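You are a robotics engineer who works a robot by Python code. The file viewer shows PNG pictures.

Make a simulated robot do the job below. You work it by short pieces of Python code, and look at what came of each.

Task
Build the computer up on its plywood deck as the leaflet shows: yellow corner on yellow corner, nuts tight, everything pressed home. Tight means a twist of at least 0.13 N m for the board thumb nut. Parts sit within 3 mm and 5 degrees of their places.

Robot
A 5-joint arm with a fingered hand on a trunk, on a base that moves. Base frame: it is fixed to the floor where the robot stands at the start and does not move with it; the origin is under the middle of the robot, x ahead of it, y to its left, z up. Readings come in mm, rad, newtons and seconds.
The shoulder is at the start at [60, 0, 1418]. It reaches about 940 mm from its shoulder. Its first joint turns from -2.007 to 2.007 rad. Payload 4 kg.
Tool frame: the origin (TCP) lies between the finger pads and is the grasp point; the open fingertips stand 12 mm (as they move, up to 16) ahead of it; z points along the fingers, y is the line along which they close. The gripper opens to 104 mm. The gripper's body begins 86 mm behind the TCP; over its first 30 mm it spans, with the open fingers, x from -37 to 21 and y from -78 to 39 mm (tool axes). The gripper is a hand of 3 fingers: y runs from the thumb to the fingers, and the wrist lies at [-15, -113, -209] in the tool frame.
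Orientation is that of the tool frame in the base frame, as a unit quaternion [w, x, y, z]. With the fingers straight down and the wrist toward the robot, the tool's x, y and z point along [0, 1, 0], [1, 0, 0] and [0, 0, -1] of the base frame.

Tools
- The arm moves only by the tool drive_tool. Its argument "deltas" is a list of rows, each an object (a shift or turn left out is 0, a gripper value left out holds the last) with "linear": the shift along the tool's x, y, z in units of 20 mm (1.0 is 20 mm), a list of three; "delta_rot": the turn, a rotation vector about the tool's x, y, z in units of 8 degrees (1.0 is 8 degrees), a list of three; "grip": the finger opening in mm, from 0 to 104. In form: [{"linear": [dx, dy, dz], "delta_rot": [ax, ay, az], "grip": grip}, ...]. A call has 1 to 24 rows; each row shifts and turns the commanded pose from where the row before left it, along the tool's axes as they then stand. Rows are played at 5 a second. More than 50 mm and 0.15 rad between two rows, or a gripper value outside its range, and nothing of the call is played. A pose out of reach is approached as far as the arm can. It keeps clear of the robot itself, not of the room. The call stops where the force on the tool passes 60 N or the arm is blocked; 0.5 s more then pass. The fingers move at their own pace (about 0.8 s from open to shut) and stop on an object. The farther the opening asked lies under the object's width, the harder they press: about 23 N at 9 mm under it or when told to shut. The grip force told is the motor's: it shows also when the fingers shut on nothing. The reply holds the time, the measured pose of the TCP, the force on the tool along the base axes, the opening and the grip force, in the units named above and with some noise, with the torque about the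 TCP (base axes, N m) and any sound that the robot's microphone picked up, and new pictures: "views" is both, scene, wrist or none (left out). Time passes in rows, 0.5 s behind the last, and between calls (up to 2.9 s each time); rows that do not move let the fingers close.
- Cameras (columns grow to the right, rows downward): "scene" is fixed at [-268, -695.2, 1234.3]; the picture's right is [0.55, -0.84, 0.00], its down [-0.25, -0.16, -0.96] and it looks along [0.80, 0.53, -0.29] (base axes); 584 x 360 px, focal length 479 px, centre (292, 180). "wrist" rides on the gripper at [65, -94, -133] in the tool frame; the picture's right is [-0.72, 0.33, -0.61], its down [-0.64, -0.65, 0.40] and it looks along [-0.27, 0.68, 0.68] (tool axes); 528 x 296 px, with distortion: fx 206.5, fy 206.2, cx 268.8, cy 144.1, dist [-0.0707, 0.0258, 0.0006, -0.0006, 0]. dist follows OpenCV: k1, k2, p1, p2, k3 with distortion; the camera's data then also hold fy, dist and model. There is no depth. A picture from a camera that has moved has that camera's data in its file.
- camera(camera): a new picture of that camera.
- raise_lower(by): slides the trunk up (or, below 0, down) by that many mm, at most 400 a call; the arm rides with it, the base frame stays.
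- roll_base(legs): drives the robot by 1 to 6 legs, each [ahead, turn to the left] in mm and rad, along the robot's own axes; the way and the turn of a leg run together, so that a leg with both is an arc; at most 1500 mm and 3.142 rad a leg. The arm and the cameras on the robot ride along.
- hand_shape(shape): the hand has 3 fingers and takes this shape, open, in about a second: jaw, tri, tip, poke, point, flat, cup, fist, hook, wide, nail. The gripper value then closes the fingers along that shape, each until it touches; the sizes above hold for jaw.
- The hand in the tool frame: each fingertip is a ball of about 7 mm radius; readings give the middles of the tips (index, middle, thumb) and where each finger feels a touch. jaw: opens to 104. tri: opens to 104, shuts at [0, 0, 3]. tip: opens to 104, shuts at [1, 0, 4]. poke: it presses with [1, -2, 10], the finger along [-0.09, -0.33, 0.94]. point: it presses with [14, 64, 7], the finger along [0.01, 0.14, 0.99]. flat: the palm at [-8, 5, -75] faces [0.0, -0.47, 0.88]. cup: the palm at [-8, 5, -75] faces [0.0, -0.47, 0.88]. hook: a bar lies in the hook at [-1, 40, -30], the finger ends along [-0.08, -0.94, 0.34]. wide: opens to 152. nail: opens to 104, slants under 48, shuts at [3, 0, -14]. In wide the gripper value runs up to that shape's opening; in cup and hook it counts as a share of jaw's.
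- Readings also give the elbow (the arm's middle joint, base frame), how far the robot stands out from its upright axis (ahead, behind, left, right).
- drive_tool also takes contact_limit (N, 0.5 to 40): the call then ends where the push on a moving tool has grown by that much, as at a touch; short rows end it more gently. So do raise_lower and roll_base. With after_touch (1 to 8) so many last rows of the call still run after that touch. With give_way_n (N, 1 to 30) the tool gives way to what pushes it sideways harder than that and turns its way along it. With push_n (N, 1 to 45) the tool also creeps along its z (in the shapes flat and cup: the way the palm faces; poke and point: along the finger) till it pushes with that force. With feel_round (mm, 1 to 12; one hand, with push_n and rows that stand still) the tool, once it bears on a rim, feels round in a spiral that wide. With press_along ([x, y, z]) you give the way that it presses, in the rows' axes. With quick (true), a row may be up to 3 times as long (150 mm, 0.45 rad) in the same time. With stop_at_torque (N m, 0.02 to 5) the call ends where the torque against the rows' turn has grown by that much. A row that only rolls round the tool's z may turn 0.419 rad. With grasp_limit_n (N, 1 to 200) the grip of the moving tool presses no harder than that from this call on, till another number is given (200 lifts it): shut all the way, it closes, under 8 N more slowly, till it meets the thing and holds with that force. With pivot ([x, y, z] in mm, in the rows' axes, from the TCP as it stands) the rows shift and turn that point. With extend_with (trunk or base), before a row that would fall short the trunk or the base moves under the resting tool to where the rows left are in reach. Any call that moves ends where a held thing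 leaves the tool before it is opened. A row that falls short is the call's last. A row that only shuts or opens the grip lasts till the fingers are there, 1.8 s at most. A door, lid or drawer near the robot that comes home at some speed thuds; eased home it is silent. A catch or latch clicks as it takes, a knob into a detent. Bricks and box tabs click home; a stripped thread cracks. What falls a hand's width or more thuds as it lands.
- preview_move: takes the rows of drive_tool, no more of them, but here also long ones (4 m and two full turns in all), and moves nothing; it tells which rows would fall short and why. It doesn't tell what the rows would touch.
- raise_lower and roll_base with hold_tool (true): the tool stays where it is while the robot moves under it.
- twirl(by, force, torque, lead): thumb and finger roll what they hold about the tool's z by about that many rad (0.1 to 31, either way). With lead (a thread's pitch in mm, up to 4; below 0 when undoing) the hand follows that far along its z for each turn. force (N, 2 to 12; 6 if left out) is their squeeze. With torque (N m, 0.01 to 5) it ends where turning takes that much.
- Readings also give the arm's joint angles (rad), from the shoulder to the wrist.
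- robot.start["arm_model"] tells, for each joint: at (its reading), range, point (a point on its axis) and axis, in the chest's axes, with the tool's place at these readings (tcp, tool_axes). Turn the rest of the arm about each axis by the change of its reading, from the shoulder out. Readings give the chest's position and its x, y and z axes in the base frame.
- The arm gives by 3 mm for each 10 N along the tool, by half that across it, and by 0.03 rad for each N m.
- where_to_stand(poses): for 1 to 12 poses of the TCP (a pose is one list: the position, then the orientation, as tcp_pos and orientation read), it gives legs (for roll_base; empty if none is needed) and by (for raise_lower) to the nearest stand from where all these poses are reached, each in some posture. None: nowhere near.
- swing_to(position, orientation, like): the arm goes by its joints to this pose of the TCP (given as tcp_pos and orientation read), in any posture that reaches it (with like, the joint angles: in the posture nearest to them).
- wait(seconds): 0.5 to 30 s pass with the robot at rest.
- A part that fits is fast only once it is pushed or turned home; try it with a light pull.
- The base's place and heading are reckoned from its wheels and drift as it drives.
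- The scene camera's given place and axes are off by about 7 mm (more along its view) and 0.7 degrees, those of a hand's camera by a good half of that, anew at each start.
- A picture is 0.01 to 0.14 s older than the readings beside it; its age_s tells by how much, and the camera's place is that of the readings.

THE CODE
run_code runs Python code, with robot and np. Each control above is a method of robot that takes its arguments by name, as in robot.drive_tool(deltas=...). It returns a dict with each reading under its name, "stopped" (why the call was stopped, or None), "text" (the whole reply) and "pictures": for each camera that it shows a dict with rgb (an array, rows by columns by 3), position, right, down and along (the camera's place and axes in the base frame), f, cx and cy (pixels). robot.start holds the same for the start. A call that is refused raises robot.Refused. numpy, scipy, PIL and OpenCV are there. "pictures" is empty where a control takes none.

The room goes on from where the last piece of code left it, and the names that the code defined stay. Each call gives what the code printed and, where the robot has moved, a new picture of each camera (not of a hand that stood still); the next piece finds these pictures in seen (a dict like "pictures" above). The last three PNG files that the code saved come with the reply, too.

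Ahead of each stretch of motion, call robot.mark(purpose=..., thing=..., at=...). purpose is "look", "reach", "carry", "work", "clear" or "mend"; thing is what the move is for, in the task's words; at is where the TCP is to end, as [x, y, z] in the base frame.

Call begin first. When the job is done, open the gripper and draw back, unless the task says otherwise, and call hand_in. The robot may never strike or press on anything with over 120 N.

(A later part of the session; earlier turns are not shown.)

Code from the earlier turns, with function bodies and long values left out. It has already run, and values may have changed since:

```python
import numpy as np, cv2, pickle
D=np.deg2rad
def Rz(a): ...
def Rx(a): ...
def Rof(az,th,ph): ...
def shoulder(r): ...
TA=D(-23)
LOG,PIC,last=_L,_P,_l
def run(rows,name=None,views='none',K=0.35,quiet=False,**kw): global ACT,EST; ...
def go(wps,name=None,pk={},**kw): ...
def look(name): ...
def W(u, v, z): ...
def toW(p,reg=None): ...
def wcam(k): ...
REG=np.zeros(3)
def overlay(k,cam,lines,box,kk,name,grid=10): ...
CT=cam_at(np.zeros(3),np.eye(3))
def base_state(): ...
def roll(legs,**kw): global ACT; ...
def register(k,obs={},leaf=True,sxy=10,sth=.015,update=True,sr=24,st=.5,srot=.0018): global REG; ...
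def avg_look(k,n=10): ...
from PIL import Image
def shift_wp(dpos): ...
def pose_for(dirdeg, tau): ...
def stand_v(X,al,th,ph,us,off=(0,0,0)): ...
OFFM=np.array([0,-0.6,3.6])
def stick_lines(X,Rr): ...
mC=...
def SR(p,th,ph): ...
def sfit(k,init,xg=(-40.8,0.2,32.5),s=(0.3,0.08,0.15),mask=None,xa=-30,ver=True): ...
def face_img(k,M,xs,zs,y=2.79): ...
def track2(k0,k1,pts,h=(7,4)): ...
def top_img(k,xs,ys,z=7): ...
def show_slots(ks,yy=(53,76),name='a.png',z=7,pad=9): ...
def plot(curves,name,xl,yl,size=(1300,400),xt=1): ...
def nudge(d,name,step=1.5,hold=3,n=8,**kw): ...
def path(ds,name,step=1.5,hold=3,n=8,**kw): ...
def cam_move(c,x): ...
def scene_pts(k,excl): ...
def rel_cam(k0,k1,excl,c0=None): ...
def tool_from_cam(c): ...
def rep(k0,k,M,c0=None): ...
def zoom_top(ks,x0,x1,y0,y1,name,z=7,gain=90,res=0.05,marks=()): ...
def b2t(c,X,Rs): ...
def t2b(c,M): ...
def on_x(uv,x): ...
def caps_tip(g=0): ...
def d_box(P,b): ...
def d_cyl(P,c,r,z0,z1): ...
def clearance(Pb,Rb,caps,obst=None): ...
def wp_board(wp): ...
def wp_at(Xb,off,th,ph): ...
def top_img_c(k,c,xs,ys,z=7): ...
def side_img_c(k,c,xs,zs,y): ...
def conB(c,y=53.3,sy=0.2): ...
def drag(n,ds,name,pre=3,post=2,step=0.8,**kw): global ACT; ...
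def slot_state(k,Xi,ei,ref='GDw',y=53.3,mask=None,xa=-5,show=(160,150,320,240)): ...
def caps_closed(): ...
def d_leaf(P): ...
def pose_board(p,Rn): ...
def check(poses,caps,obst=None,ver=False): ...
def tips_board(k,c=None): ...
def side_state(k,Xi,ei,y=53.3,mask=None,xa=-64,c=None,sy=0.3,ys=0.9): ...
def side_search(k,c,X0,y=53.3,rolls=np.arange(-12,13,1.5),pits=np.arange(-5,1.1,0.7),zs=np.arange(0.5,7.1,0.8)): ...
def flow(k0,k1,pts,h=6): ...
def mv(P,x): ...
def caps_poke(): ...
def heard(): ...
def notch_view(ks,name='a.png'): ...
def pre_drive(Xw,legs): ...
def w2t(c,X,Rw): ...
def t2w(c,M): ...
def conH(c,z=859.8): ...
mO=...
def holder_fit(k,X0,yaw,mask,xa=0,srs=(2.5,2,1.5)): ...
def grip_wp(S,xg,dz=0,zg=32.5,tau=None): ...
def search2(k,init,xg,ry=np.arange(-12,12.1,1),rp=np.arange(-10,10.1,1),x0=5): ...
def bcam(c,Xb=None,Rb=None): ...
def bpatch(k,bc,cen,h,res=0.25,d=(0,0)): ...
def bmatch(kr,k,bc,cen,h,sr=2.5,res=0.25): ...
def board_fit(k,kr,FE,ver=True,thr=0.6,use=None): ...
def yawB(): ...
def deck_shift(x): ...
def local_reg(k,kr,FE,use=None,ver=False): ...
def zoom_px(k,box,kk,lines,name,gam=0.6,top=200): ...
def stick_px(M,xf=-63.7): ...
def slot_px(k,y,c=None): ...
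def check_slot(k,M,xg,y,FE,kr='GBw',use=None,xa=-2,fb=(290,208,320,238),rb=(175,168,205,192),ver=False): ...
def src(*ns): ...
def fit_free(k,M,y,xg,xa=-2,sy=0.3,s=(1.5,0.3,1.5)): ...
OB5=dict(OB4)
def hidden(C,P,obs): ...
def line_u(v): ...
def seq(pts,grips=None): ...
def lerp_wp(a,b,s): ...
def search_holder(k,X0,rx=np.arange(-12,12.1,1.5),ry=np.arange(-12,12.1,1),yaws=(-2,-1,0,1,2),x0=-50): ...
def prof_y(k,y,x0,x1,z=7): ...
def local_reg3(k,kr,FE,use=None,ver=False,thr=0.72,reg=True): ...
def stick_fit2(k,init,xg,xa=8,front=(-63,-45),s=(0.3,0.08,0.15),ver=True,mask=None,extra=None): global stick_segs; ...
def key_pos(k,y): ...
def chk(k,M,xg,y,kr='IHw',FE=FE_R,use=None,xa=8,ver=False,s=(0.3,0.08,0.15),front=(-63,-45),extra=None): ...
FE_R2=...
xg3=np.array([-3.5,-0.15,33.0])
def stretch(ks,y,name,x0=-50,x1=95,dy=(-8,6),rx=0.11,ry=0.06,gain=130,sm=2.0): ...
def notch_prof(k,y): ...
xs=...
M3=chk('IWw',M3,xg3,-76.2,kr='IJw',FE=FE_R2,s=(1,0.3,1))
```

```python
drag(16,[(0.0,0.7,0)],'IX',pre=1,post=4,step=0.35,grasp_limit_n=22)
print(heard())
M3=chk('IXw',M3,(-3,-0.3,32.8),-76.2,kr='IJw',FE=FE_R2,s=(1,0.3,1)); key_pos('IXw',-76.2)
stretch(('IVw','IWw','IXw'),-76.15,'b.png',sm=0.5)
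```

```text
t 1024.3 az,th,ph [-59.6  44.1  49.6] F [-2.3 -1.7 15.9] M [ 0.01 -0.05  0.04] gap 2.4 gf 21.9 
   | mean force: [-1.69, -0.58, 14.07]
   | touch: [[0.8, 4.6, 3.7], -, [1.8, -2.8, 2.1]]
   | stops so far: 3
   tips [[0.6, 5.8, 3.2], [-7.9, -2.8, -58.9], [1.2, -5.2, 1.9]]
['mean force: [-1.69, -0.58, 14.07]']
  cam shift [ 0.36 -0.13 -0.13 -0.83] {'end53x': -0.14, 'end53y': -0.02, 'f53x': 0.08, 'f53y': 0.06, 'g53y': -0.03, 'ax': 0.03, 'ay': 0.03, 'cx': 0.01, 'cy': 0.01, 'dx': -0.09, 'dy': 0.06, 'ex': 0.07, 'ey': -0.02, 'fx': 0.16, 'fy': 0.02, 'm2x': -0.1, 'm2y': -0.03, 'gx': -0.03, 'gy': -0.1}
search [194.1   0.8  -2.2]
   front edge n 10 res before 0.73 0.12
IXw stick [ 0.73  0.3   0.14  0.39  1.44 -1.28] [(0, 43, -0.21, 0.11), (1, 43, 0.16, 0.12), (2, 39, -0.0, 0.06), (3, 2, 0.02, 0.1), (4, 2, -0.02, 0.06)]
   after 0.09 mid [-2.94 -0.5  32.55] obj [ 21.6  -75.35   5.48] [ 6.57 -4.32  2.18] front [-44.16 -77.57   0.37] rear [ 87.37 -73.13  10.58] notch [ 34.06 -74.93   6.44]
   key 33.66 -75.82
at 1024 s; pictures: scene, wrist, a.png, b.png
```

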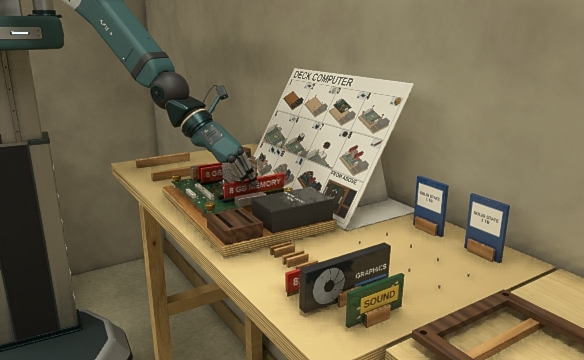

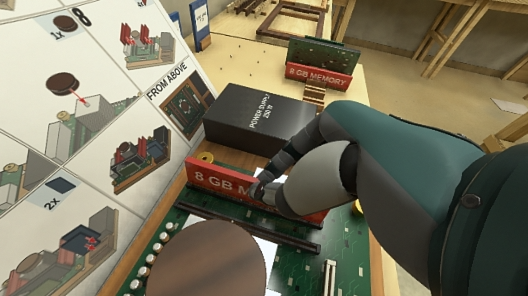

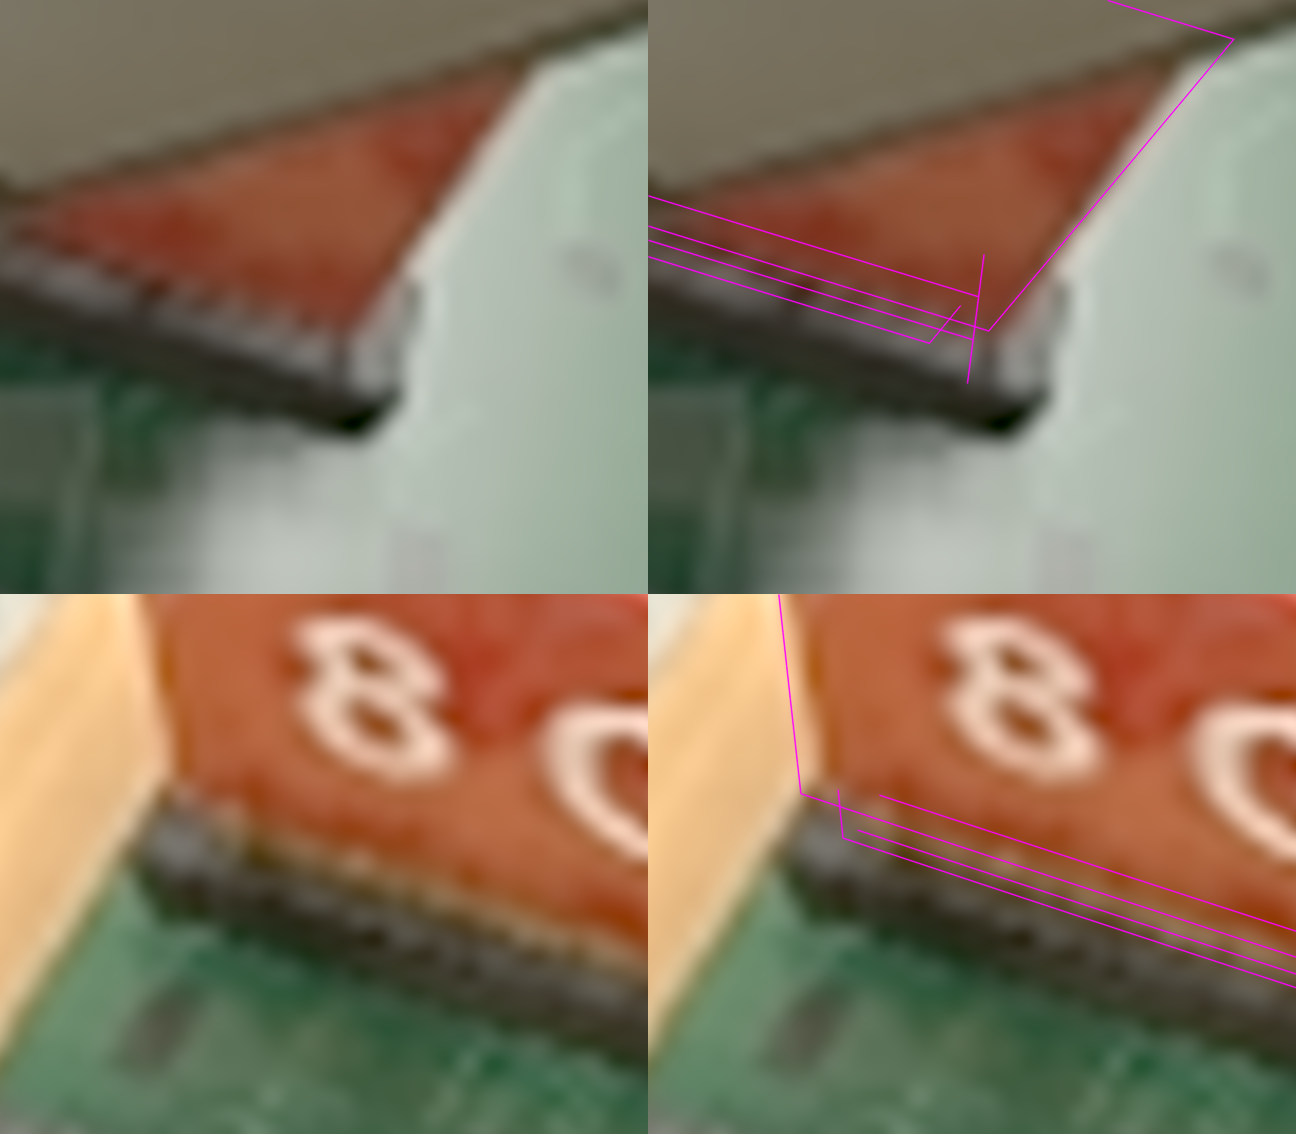

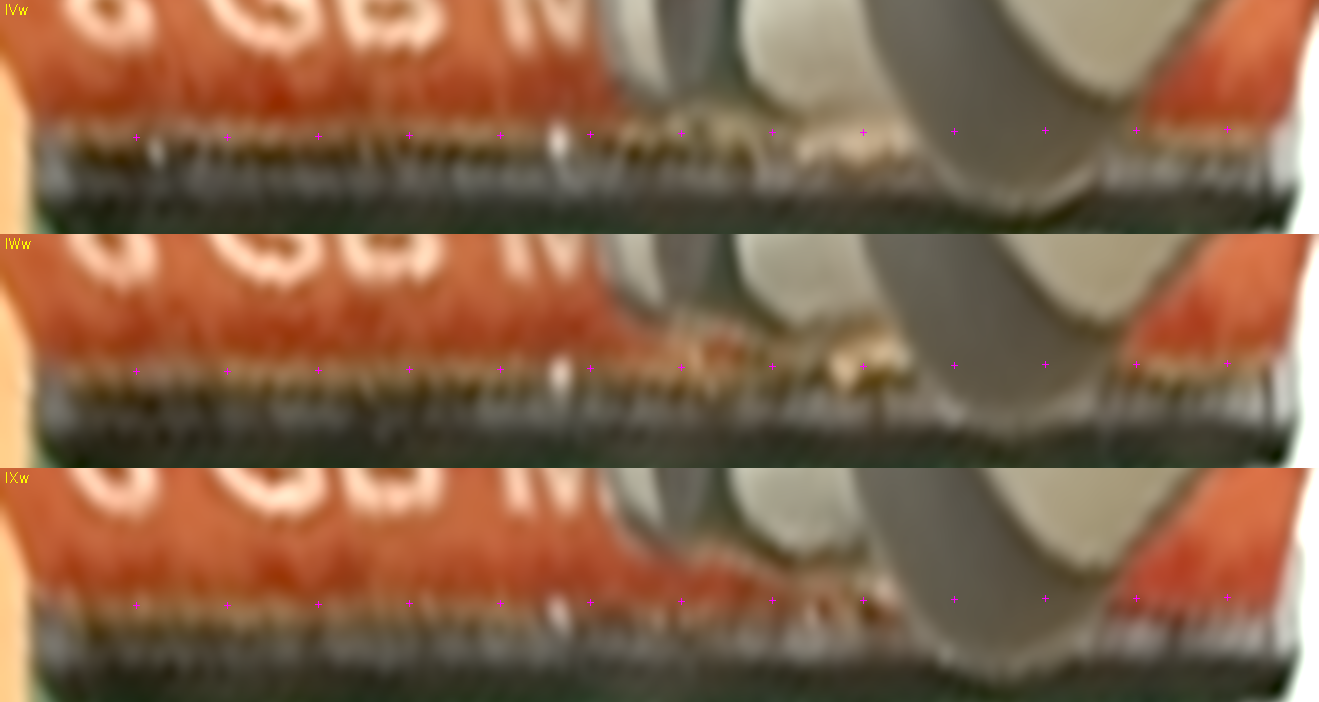

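```python
drag(25,[(-0.3,2.8,0)],'IY',pre=0,post=5,step=0.6,grasp_limit_n=23)
print(heard())
M3=chk('IYw',M3,(-3,-0.3,32),-76.2,kr='IJw',FE=FE_R2,s=(1,0.3,1))
stretch(('IWw','IXw','IYw'),-76.15,'b.png',sm=0.5)
```

```text
t 1026.5 az,th,ph [-59.4  43.6  49.8] F [-0.9 -0.1 24.1] M [-0.04 -0.06  0.01] gap 2.4 gf 23.0 
   | mean force: [-1.43, 0.11, 23.61]
   | touch: [[0.9, 4.2, 2.9], -, [1.7, -3.5, 1.8]]
   | heard: snap
   | stops so far: 3
   tips [[0.6, 5.8, 3.2], [-7.9, -2.8, -58.9], [2.0, -6.1, 2.6]]
['mean force: [-1.43, 0.11, 23.61]', 'heard: snap']
code14:26: RuntimeWarning: overflow encountered in cast
  uv=proj(p,X.reshape(-1,3)).reshape(*gx.shape,2).astype(np.float32)
  cam shift [ 0.37 -0.13 -0.12 -0.77] {'end53x': -0.07, 'end53y': -0.0, 'f53x': 0.02, 'f53y': 0.02, 'g53y': -0.01, 'ax': 0.02, 'ay': 0.06, 'cx': 0.04, 'cy': 0.01, 'dx': 0.03, 'dy': 0.05, 'ex': 0.01, 'ey': -0.07, 'fx': 0.13, 'fy': 0.01, 'm2x': -0.05, 'm2y': 0.07, 'gx': 0.01, 'gy': -0.01, 'hx': -0.2, 'hy': -0.29}
search [182.   -0.8   1.5]
   front edge n 11 res before 0.41 0.26
IYw stick [ 0.42  0.16 -0.01  0.2   0.57 -0.56] [(0, 42, -0.25, 0.09), (1, 42, 0.18, 0.12), (2, 38, 0.01, 0.06), (3, 4, -0.15, 0.27), (4, 2, 0.12, 0.05)]
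   after -0.03 mid [-3.12 -0.5  30.9 ] obj [ 21.14 -75.04   2.41] [ 3.3  -1.07  0.76] front [-44.85 -75.88   1.15] rear [ 87.12 -74.2    3.67] notch [ 33.63 -74.88   2.65]
at 1027 s; pictures: scene, wrist, a.png, b.png
```

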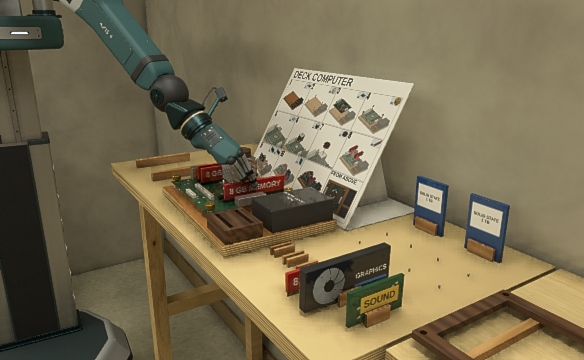

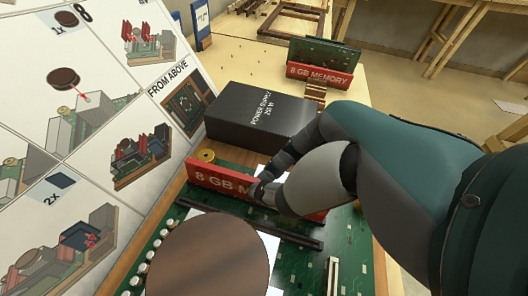

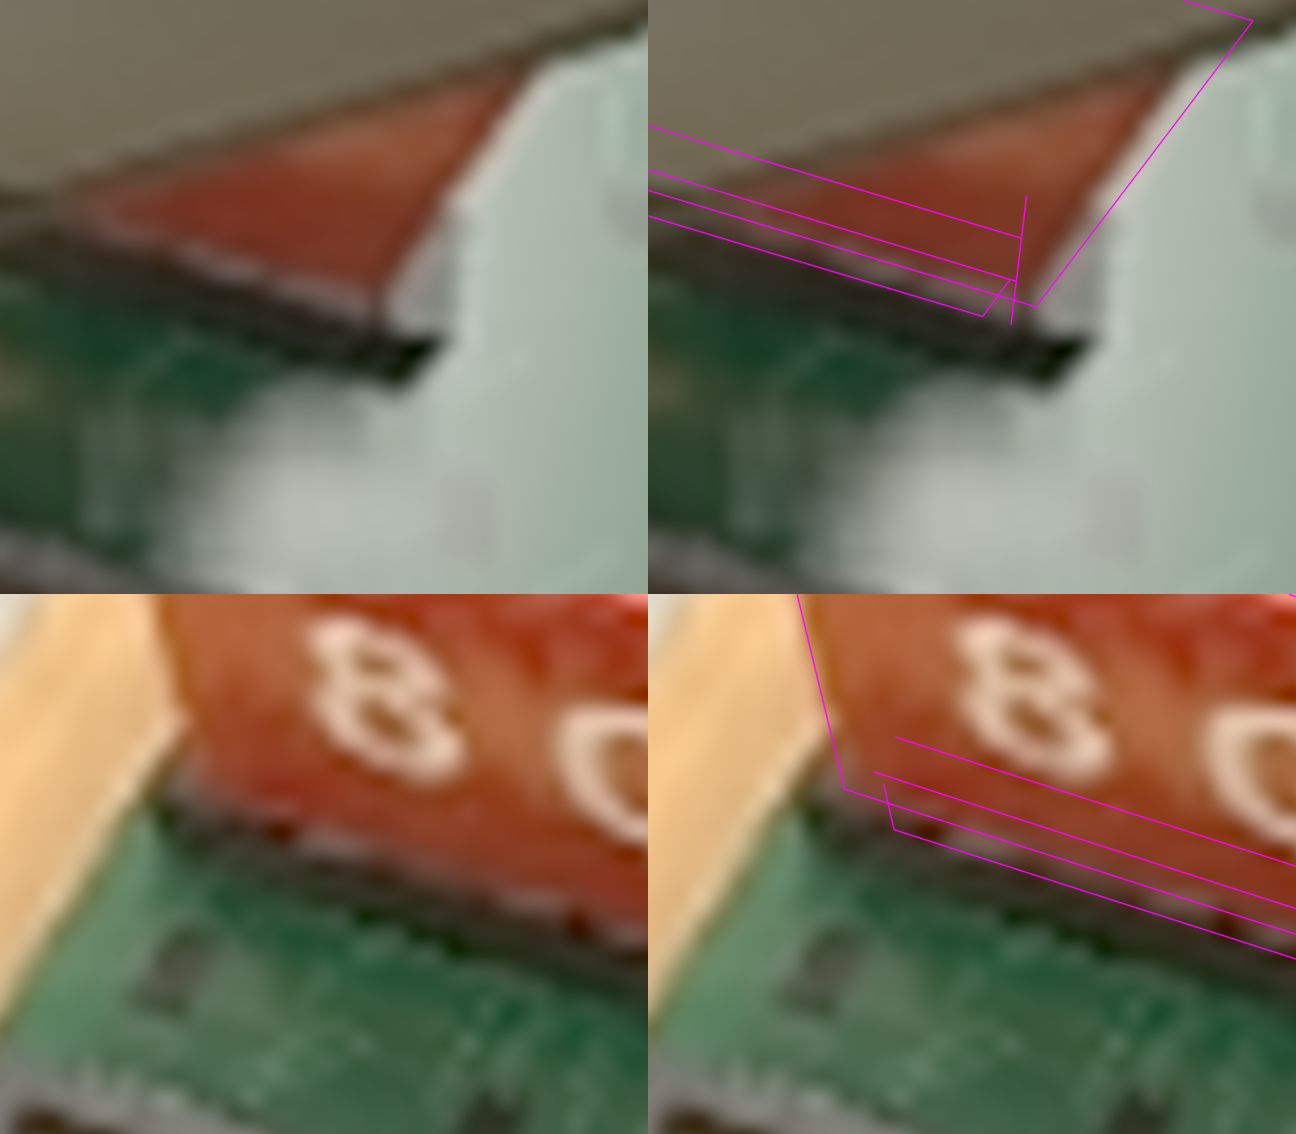

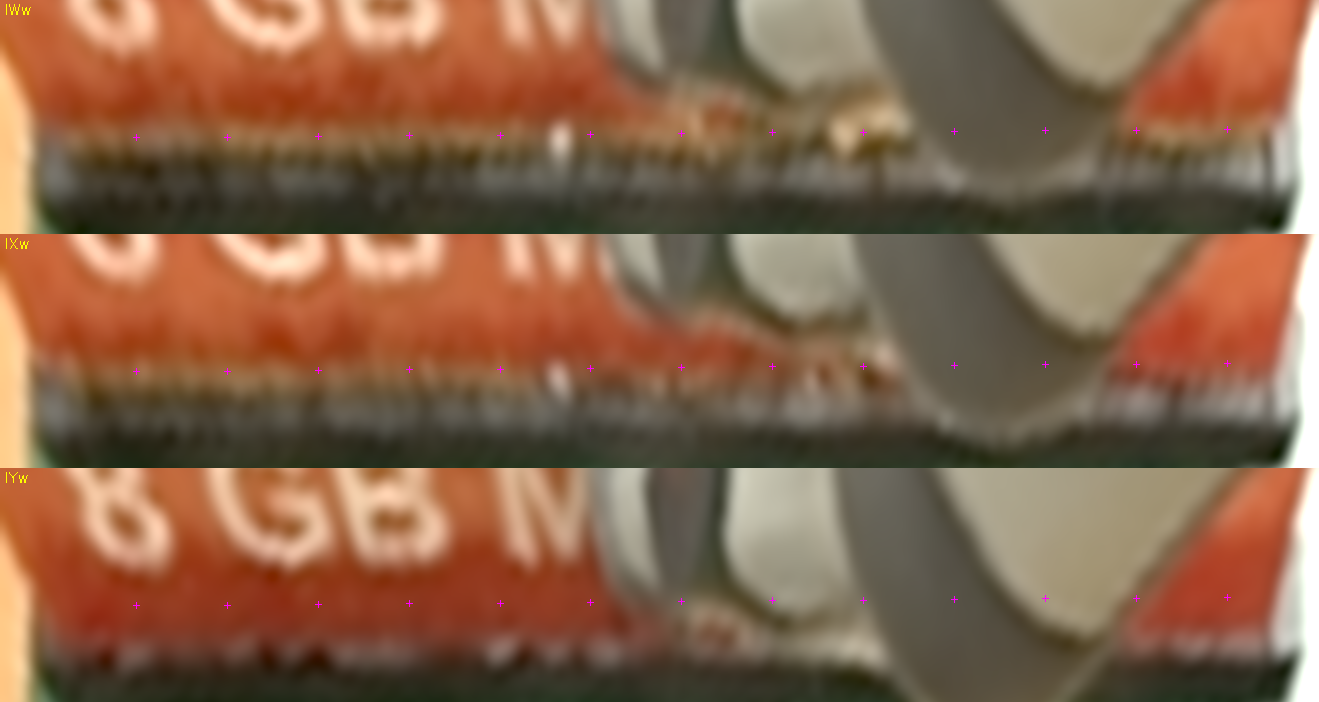

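```python
robot.mark(purpose='clear',thing='memory stick',at=[float(x) for x in shift_wp((0,0,60))[0]])
drag(2,[(-0.3,-0.8,0)],'IZ',pre=0,post=4,step=0.4,grasp_limit_n=8)
print(heard())
M3=chk('IZw',M3,(-3,-0.3,31.3),-76.2,kr='IJw',FE=FE_R2,s=(1,0.3,1))
print(type(mC))
base=PIC['IZw']['rgb']; tiles=[]
for tau in (24,30,36):
    al,th,ph=pose_for(-90,tau); Rb=Rof(D(al),D(th),D(ph)); row=[]
    for xg in (-22,-30):
        Rs=Rb.T@Rz(D(3)); Xs=OFFM-Rs@[xg,0,33]
        im=cv2.resize(base[130:260,150:350],None,fx=3.3,fy=3.3,interpolation=cv2.INTER_CUBIC)
        for L in stick_px((Xs,Rs),-65.6): cv2.polylines(im,[((np.array(L)+.5-[150,130])*3.3).astype(np.int32)],False,(0,255,255),1)
        cv2.putText(im,'%d %d'%(tau,xg),(5,20),0,0.7,(255,0,255),2); row.append(im)
    tiles.append(np.hstack(row))
Image.fromarray(np.vstack(tiles)).save('b.png')
```

```text
t 1028.1 az,th,ph [-59.4  44.6  49.6] F [ 2.  -0.   2.6] M [-0.013  0.005  0.01 ] gap 1.4 gf 8.0 
   | mean force: [1.38, -1.56, 3.84]
   | touch: [[2.2, 3.7, 4.4], -, [1.0, -3.7, 2.9]]
   | stops so far: 3
   tips [[2.6, 7.3, 4.0], [-7.9, -2.8, -58.9], [0.8, -7.2, 2.7]]
['mean force: [1.38, -1.56, 3.84]']
  cam shift [ 0.16 -0.11 -0.1  -0.35] {'end53x': -0.11, 'end53y': -0.09, 'f53x': 0.07, 'f53y': 0.06, 'g53y': -0.05, 'ax': -0.0, 'ay': 0.04, 'cx': -0.0, 'cy': 0.07, 'dx': 0.02, 'dy': 0.05, 'ex': -0.03, 'ey': -0.03, 'fx': 0.12, 'fy': 0.14, 'm2x': -0.03, 'm2y': 0.02, 'gx': 0.03, 'gy': -0.03, 'hx': -0.05, 'hy': -0.45}
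search [175.5   2.2  -1.5]
   front edge n 7 res before 0.7 0.14
IZw stick [ 0.65  0.42  0.45  0.24  1.53 -1.02] [(0, 42, -0.22, 0.1), (1, 43, 0.18, 0.12), (2, 38, -0.0, 0.08), (3, 4, 0.08, 0.17), (4, 3, -0.11, 0.07)]
   after 0.11 mid [-2.44 -1.14 31.92] obj [ 21.26 -75.     2.88] [-0.51 -2.6   1.53] front [-44.65 -76.78  -0.11] rear [ 87.17 -73.23   5.86] notch [ 33.74 -74.67   3.44]
<class 'numpy.ndarray'>
at 1028 s; pictures: scene, wrist, a.png, b.png
```

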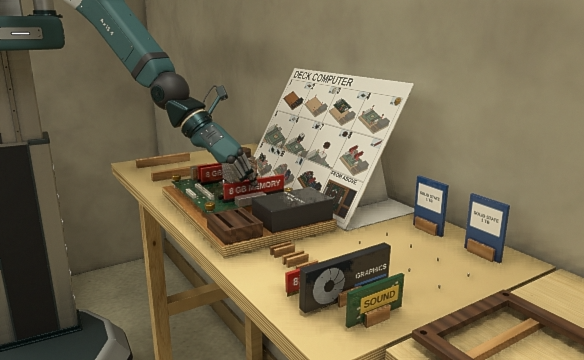

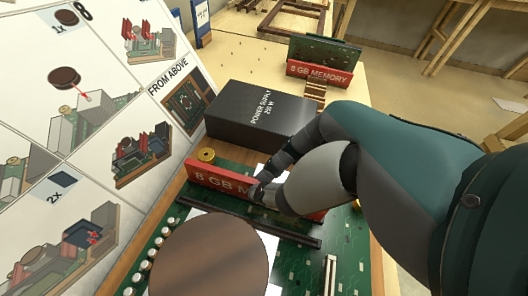

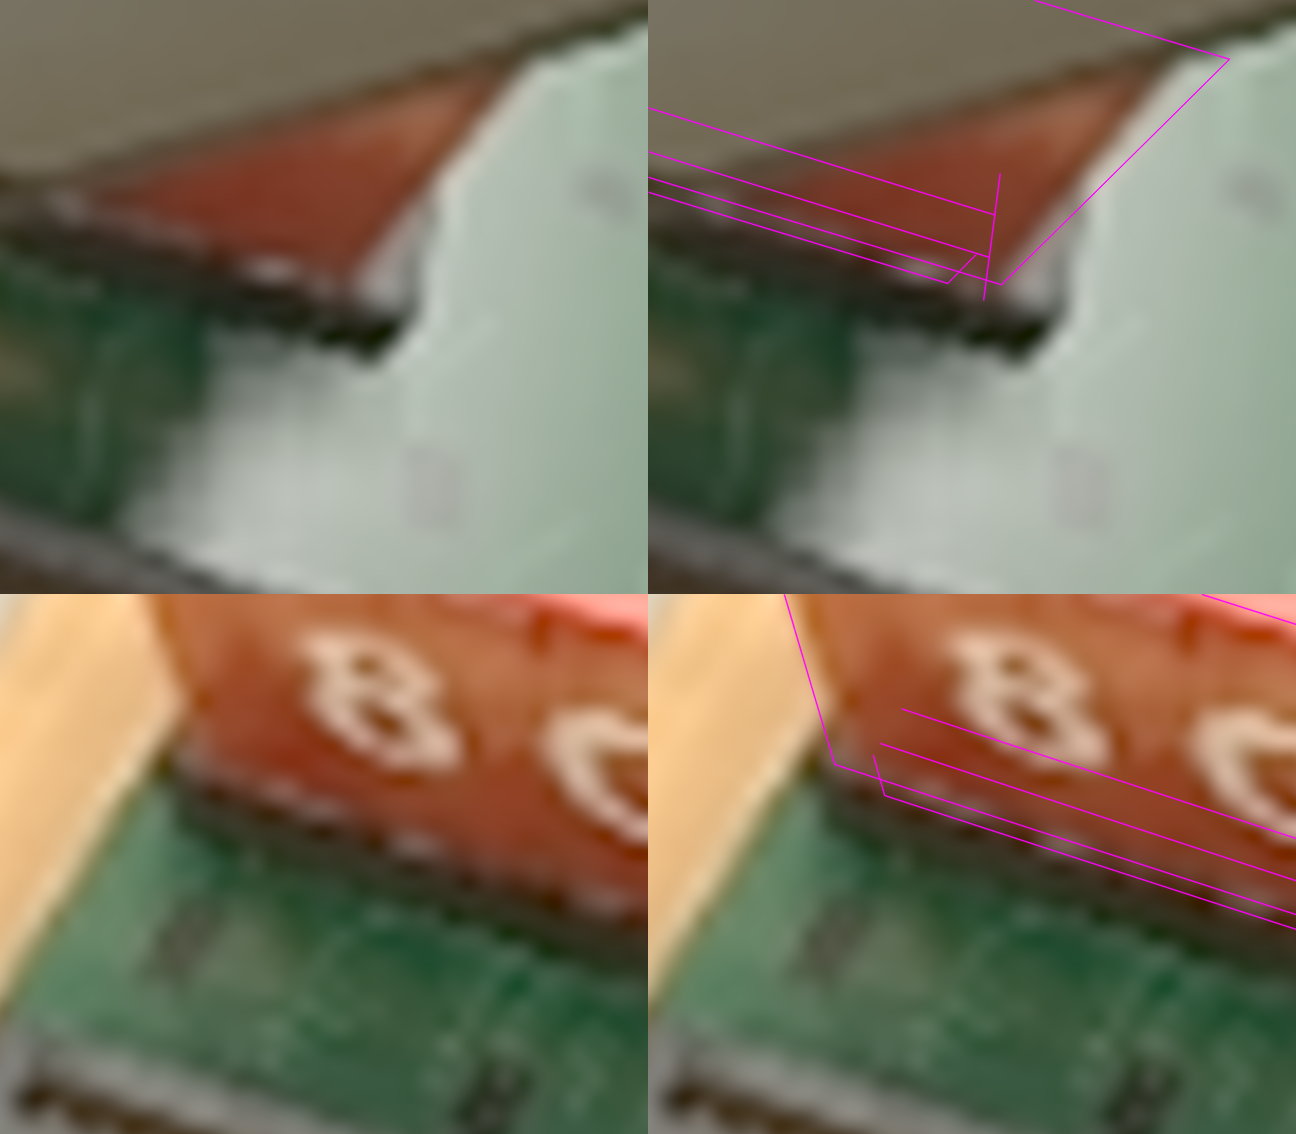

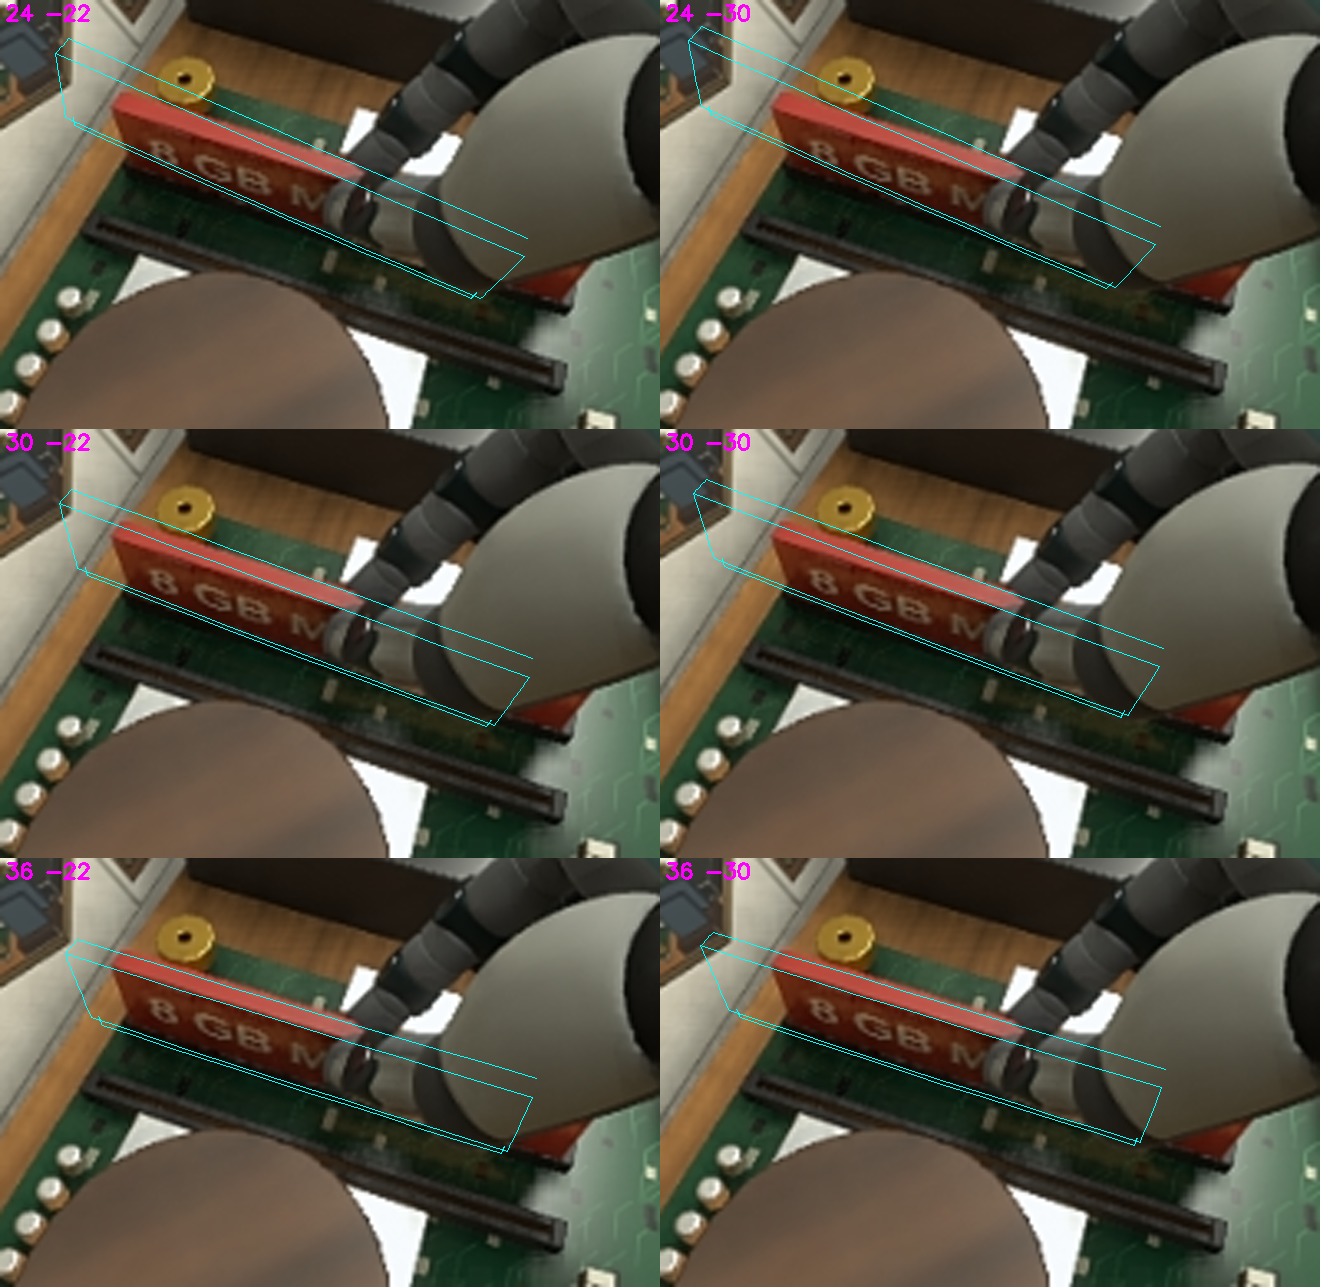

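```python
for k,xg in (('IYw',(-3.3,-0.2,31.0)),('IZw',(-3.3,-0.2,31.8))):
    Mx=sfit(k,b2t(wcam(k),(21.2,-75.5,2),Rx(D(2 if k=='IYw' else 0))),xg=xg,xa=8,s=(1,0.3,1))
def hand_for(dirdeg,tau,roll_):
    # hand orientation: pinch axis heading, lean, then rolled about board x
    al,th,ph=pose_for(dirdeg,tau); return Rx(D(roll_))@Rof(D(al),D(th),D(ph))
for tau in (30,34,38):
  for yw in (0,-4):
    for rl in (0,4):
      o=[]
      for xg in (-22,-25,-28,-31):
        Rb=hand_for(-90+yw,tau,rl); Pb=np.array([21.4+xg,-53.15,32.0])-Rb@OFFM; cl=clearance(Pb,Rb,caps_tip(4),OB5)
        o.append((xg,cl['sink'],cl['stick3'][0]))
      print(tau,yw,rl,o)
```

```text
IYw stick [-0.85 -0.54  0.29  1.15 -1.21  1.08] [(0, 42, -0.23, 0.07), (1, 43, 0.2, 0.11), (2, 38, 0.04, 0.07), (3, 4, -0.2, 0.28), (4, 2, 0.12, 0.06)]
   mid [-2.95 -0.46 30.72] obj [ 21.04 -75.15   2.59] [ 3.15 -1.23  1.06] front [-44.94 -76.34   1.14] rear [ 87.01 -73.97   4.04]
IZw stick [-0.81  0.35  0.46 -0.4  -1.2   0.98] [(0, 42, -0.22, 0.06), (1, 43, 0.2, 0.1), (2, 38, 0.03, 0.09), (3, 5, -0.03, 0.31), (4, 3, 0.03, 0.08)]
   mid [-3.02 -0.95 32.  ] obj [ 21.08 -75.16   2.73] [-0.4  -1.2   0.98] front [-44.9  -76.28   1.35] rear [ 87.05 -74.03   4.11]
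30 0 0 [(-22, (-0.8, 7), -1.3), (-25, (1.0, 6), -1.3), (-28, (2.5, 6), -1.3), (-31, (4.1, 6), -1.3)]
30 0 4 [(-22, (0.1, 7), -2.6), (-25, (1.9, 6), -2.6), (-28, (3.2, 6), -2.6), (-31, (4.7, 6), -2.6)]
30 -4 0 [(-22, (-2.6, 7), -1.2), (-25, (-0.0, 6), -1.2), (-28, (1.7, 6), -1.2), (-31, (3.3, 6), -1.2)]
30 -4 4 [(-22, (-1.9, 7), -2.5), (-25, (1.0, 6), -2.5), (-28, (2.4, 6), -2.5), (-31, (3.9, 6), -2.5)]
34 0 0 [(-22, (0.1, 6), -1.3), (-25, (1.5, 6), -1.3), (-28, (2.8, 6), -1.3), (-31, (4.5, 6), -1.3)]
34 0 4 [(-22, (1.1, 6), -2.6), (-25, (2.3, 6), -2.6), (-28, (3.5, 6), -2.6), (-31, (5.1, 6), -2.6)]
34 -4 0 [(-22, (-1.0, 6), -1.2), (-25, (0.5, 6), -1.2), (-28, (2.0, 6), -1.2), (-31, (3.7, 6), -1.2)]
34 -4 4 [(-22, (0.0, 6), -2.5), (-25, (1.4, 6), -2.5), (-28, (2.7, 6), -2.5), (-31, (4.2, 6), -2.5)]
38 0 0 [(-22, (0.6, 6), -1.4), (-25, (1.8, 6), -1.4), (-28, (3.2, 6), -1.4), (-31, (4.9, 6), -1.4)]
38 0 4 [(-22, (1.4, 6), -2.7), (-25, (2.5, 6), -2.7), (-28, (3.7, 6), -2.7), (-31, (5.4, 6), -2.7)]
38 -4 0 [(-22, (-0.6, 6), -1.3), (-25, (0.9, 6), -1.3), (-28, (2.3, 6), -1.3), (-31, (4.0, 6), -1.3)]
38 -4 4 [(-22, (0.4, 6), -2.6), (-25, (1.7, 6), -2.6), (-28, (2.9, 6), -2.6), (-31, (4.5, 6), -2.6)]
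at 1028 s; pictures: none, as the robot has not moved
```

```python
al,th,ph=pose_for(-90.2,27.5)
b,H=base_state(); sh=toW(shoulder(last)); lu=lambda v:sh[0]+(v-sh[1])*np.tan(-H-np.pi/2)
v=400
for i in range(6): v,r=stand_v((415.3-27,-237.5,892.5),al,th,ph,lu(v),OFFM)
legs=[(float((sh[1]-v)/np.cos(H+np.pi/2)),0)]; print(v,r,legs)
Xp,b1,H1=pre_drive((387,-232,1008),legs); print(Xp,b1,H1)
end=(W(*Xp),th,ph)
pts=[shift_wp((0,-0.2,z)) for z in (2,4,7,13,26,45)]
a=shift_wp((-8,8,68)); pts+=[a]+[lerp_wp(a,end,s) for s in (0.25,0.55,0.83,1)]
rows,poses=seq(pts,[0,0,9,12,14,16,20,20,20,20,20])
check(poses[3:],caps_tip(12),OB5)
print([np.round(np.linalg.norm(r_['linear'])*20,1) for r_ in rows])
print(robot.preview_move(deltas=rows)['text'][:30])
```

```text
325.7810974692664 597.8536382439821 [(392.0208636612188, 0)]
[ 416.404  158.917 1008.   ] [  8.06  385.596] -94.3016489015709
clearance {'sink': (10.7, 7, 0), 'fan': (14.4, 7, 0), 'port': (99.6, 5, 7), 'leaf': (130.7, 5, 0), 'stick1': (68.7, 5, 7), 'stick2': (79.1, 5, 7), 'pwr': (26.1, 0, 0), 'psu': (43.9, 3, 0), 'stick3': (6.7, 0, 0)}
[np.float64(2.0), np.float64(2.0), np.float64(3.0), np.float64(6.0), np.float64(13.0), np.float64(19.0), np.float64(25.7), np.float64(22.2), np.float64(26.7), np.float64(24.9), np.float64(15.1)]
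every row is in reach
fingerti
at 1028 s; pictures: scene, wrist
```

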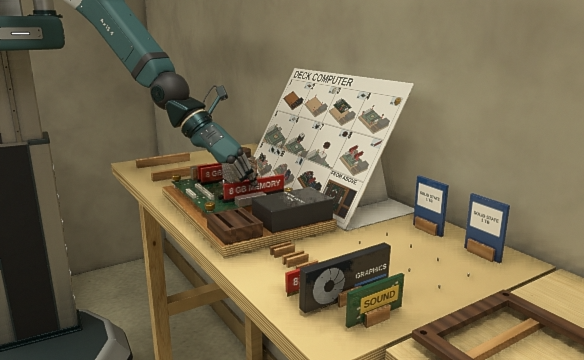

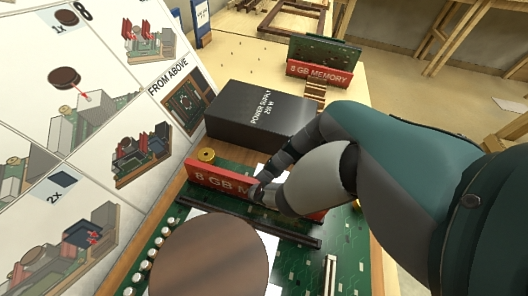

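```python
robot.mark(purpose='clear',thing='memory stick',at=[float(x) for x in end[0]])
run(rows,'JA',grasp_limit_n=1); avg_look('JAw',8); register('JAw',update=False)
Image.fromarray(PIC['JAw']['rgb']).resize((1320,740),Image.LANCZOS).save('a.png')
robot.mark(purpose='reach',thing='memory stick',at=[float(x) for x in W(388,-237,893)])
roll(legs); look('JB'); avg_look('JBw',8)
X0,yw=search_holder('JBw',(415,-237.5))
S4=holder_fit('JBw',X0,yw,mO,xa=-60)
overlay('JBw',CT,stick_lines(*S4[2]),(150,120,330,296),5,'b.png',grid=0)
```

```text
t 1030.9 az,th,ph [-58.4  45.5  40.9] F [ 0.1 -0.2  0.5] M [-0.046 -0.02  -0.01 ] gap 19.1 gf 0.0 
   | stops so far: 3
   rows 11 est [ 416.2  158.7 1007.9] meas-cmd [-0.5 -0.5 -0.4] [ 0.23  0.14 -0.01] tips [[1.5, 16.2, 4.5], [-8.8, -4.4, -48.4], [0.1, -17.7, 2.7]]
reg JAw leaf 58 drift [-3.8 -1.6] 0.23 extra [-0.12  0.4   0.49] [ 3.5 -1.4  1.8] rms 0.08 []
   tcp [ 417.5  158.8 1007.9] shoulder [  32.7  716.2 1358.4] H -94.31
t 1033.5 az,th,ph [-58.3  45.5  41. ] F [-1.   0.6  0.7] M [-0.058  0.008 -0.02 ] gap 19.1 gf 0.1 
   | stops so far: 3
   base [  9.1 384.4] H -94.31 shoulder [   4.4  324.6 1358.9] tcp [ 388.2 -233.  1008.3] [632.0, 286.0, 438.0, 326.0]
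(np.float64(240.43199159807637), array([ 415. , -241.5,  859.8]), 0)
JBw stick [-0.25  0.34  0.01 -0.57  0.   -0.21] [(0, 46, -0.14, 0.05), (1, 45, 0.15, 0.08), (2, 18, 0.01, 0.11), (3, 5, -0.01, 0.12), (4, 2, 0.1, 0.03)]
JBw [ 414.75 -241.53  859.81] [-0.57 -0.   -0.21]
at 1033 s; pictures: scene, wrist, a.png, b.png
```

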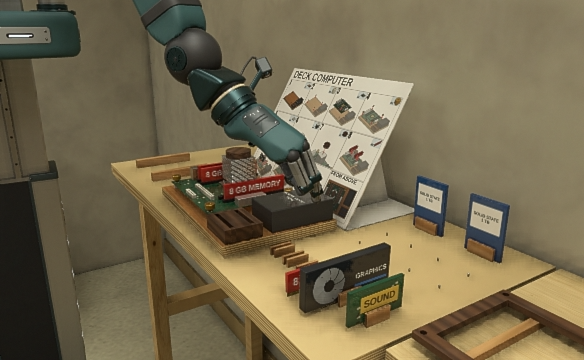

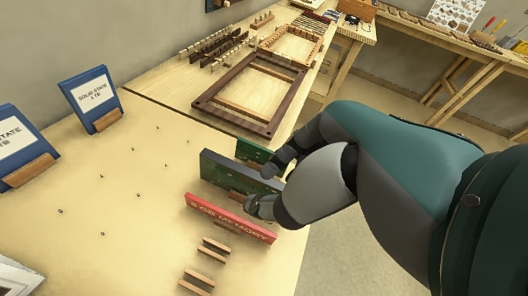

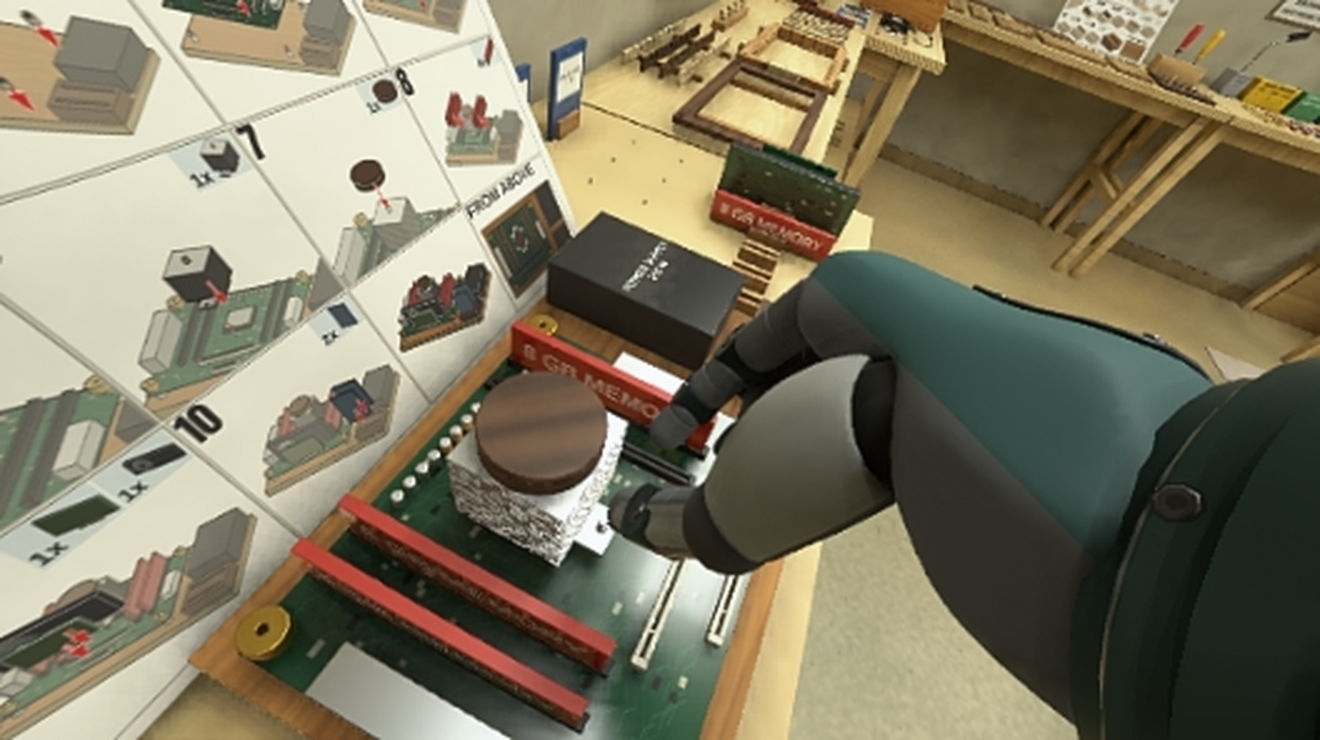

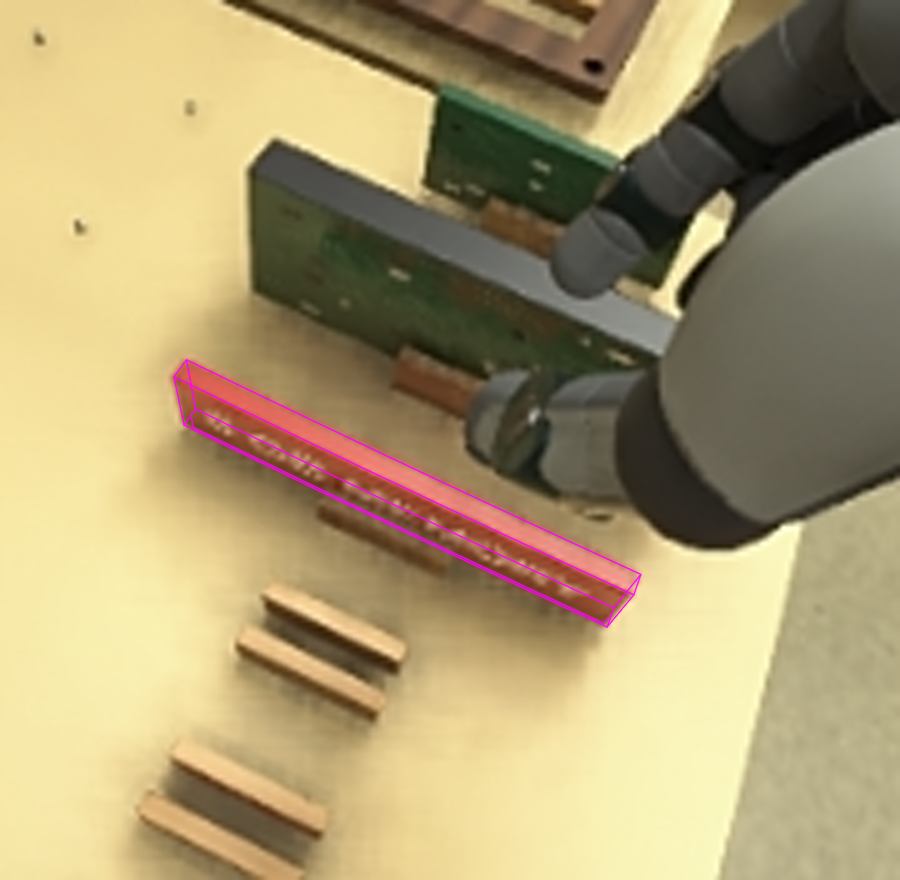

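```python
w=grip_wp(S4[:2],-27,dz=20,zg=32.5); print(toW(w[0]),w[1:])
w0=grip_wp(S4[:2],-27,dz=0,zg=32.5)
Rw=Rz(-TA-REG[2])@SR(w0[0],w0[1],w0[2]); print(clearance(toW(w0[0]),Rw,caps_tip(14),{'gfx':lambda P:d_box(P,(338,488,-303,-287,859,927))}))
robot.mark(purpose='reach',thing='memory stick',at=[float(x) for x in w0[0]])
go([w],'JC',pk=dict(step=26,grip=14)); avg_look('JCw',8)
X0,yw=search_holder('JCw',S4[0][:2],rx=np.arange(-4,4.1,1),ry=np.arange(-4,4.1,0.7),x0=0)
S4=holder_fit('JCw',X0,yw,mO,xa=-15)
overlay('JCw',CT,stick_lines(*S4[2]),(140,120,330,276),6,'a.png',grid=0)
```

```text
[ 386.095 -241.709  915.506] (45.22949374185804, 40.56747408151684)
{'gfx': (4.5, 2)}
t 1035.0 az,th,ph [-58.9  45.6  40.6] F [ 0.9 -0.4 -0.6] M [-0.015 -0.017  0.   ] gap 14.0 gf 0.0 
   | stops so far: 3
   rows 6 est [ 385.6 -241.8  915.2] meas-cmd [-1.5 -0.3 -1. ] [0.27 0.23 0.03] tips [[1.5, 14.6, 3.7], [-8.8, -4.4, -48.4], [0.2, -15.5, 2.8]]
(np.float64(275.90897173666553), array([ 415.745, -241.335,  859.8  ]), 0)
JCw stick [-0.15  0.54  0.01 -1.39 -0.   -0.26] [(0, 54, -0.16, 0.06), (1, 55, 0.15, 0.1), (2, 25, 0.01, 0.1), (3, 10, 0.06, 0.12), (4, 2, -0.1, 0.01)]
JCw [ 415.59 -241.66  859.82] [-1.39 -0.01 -0.26]
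at 1035 s; pictures: scene, wrist, a.png
```

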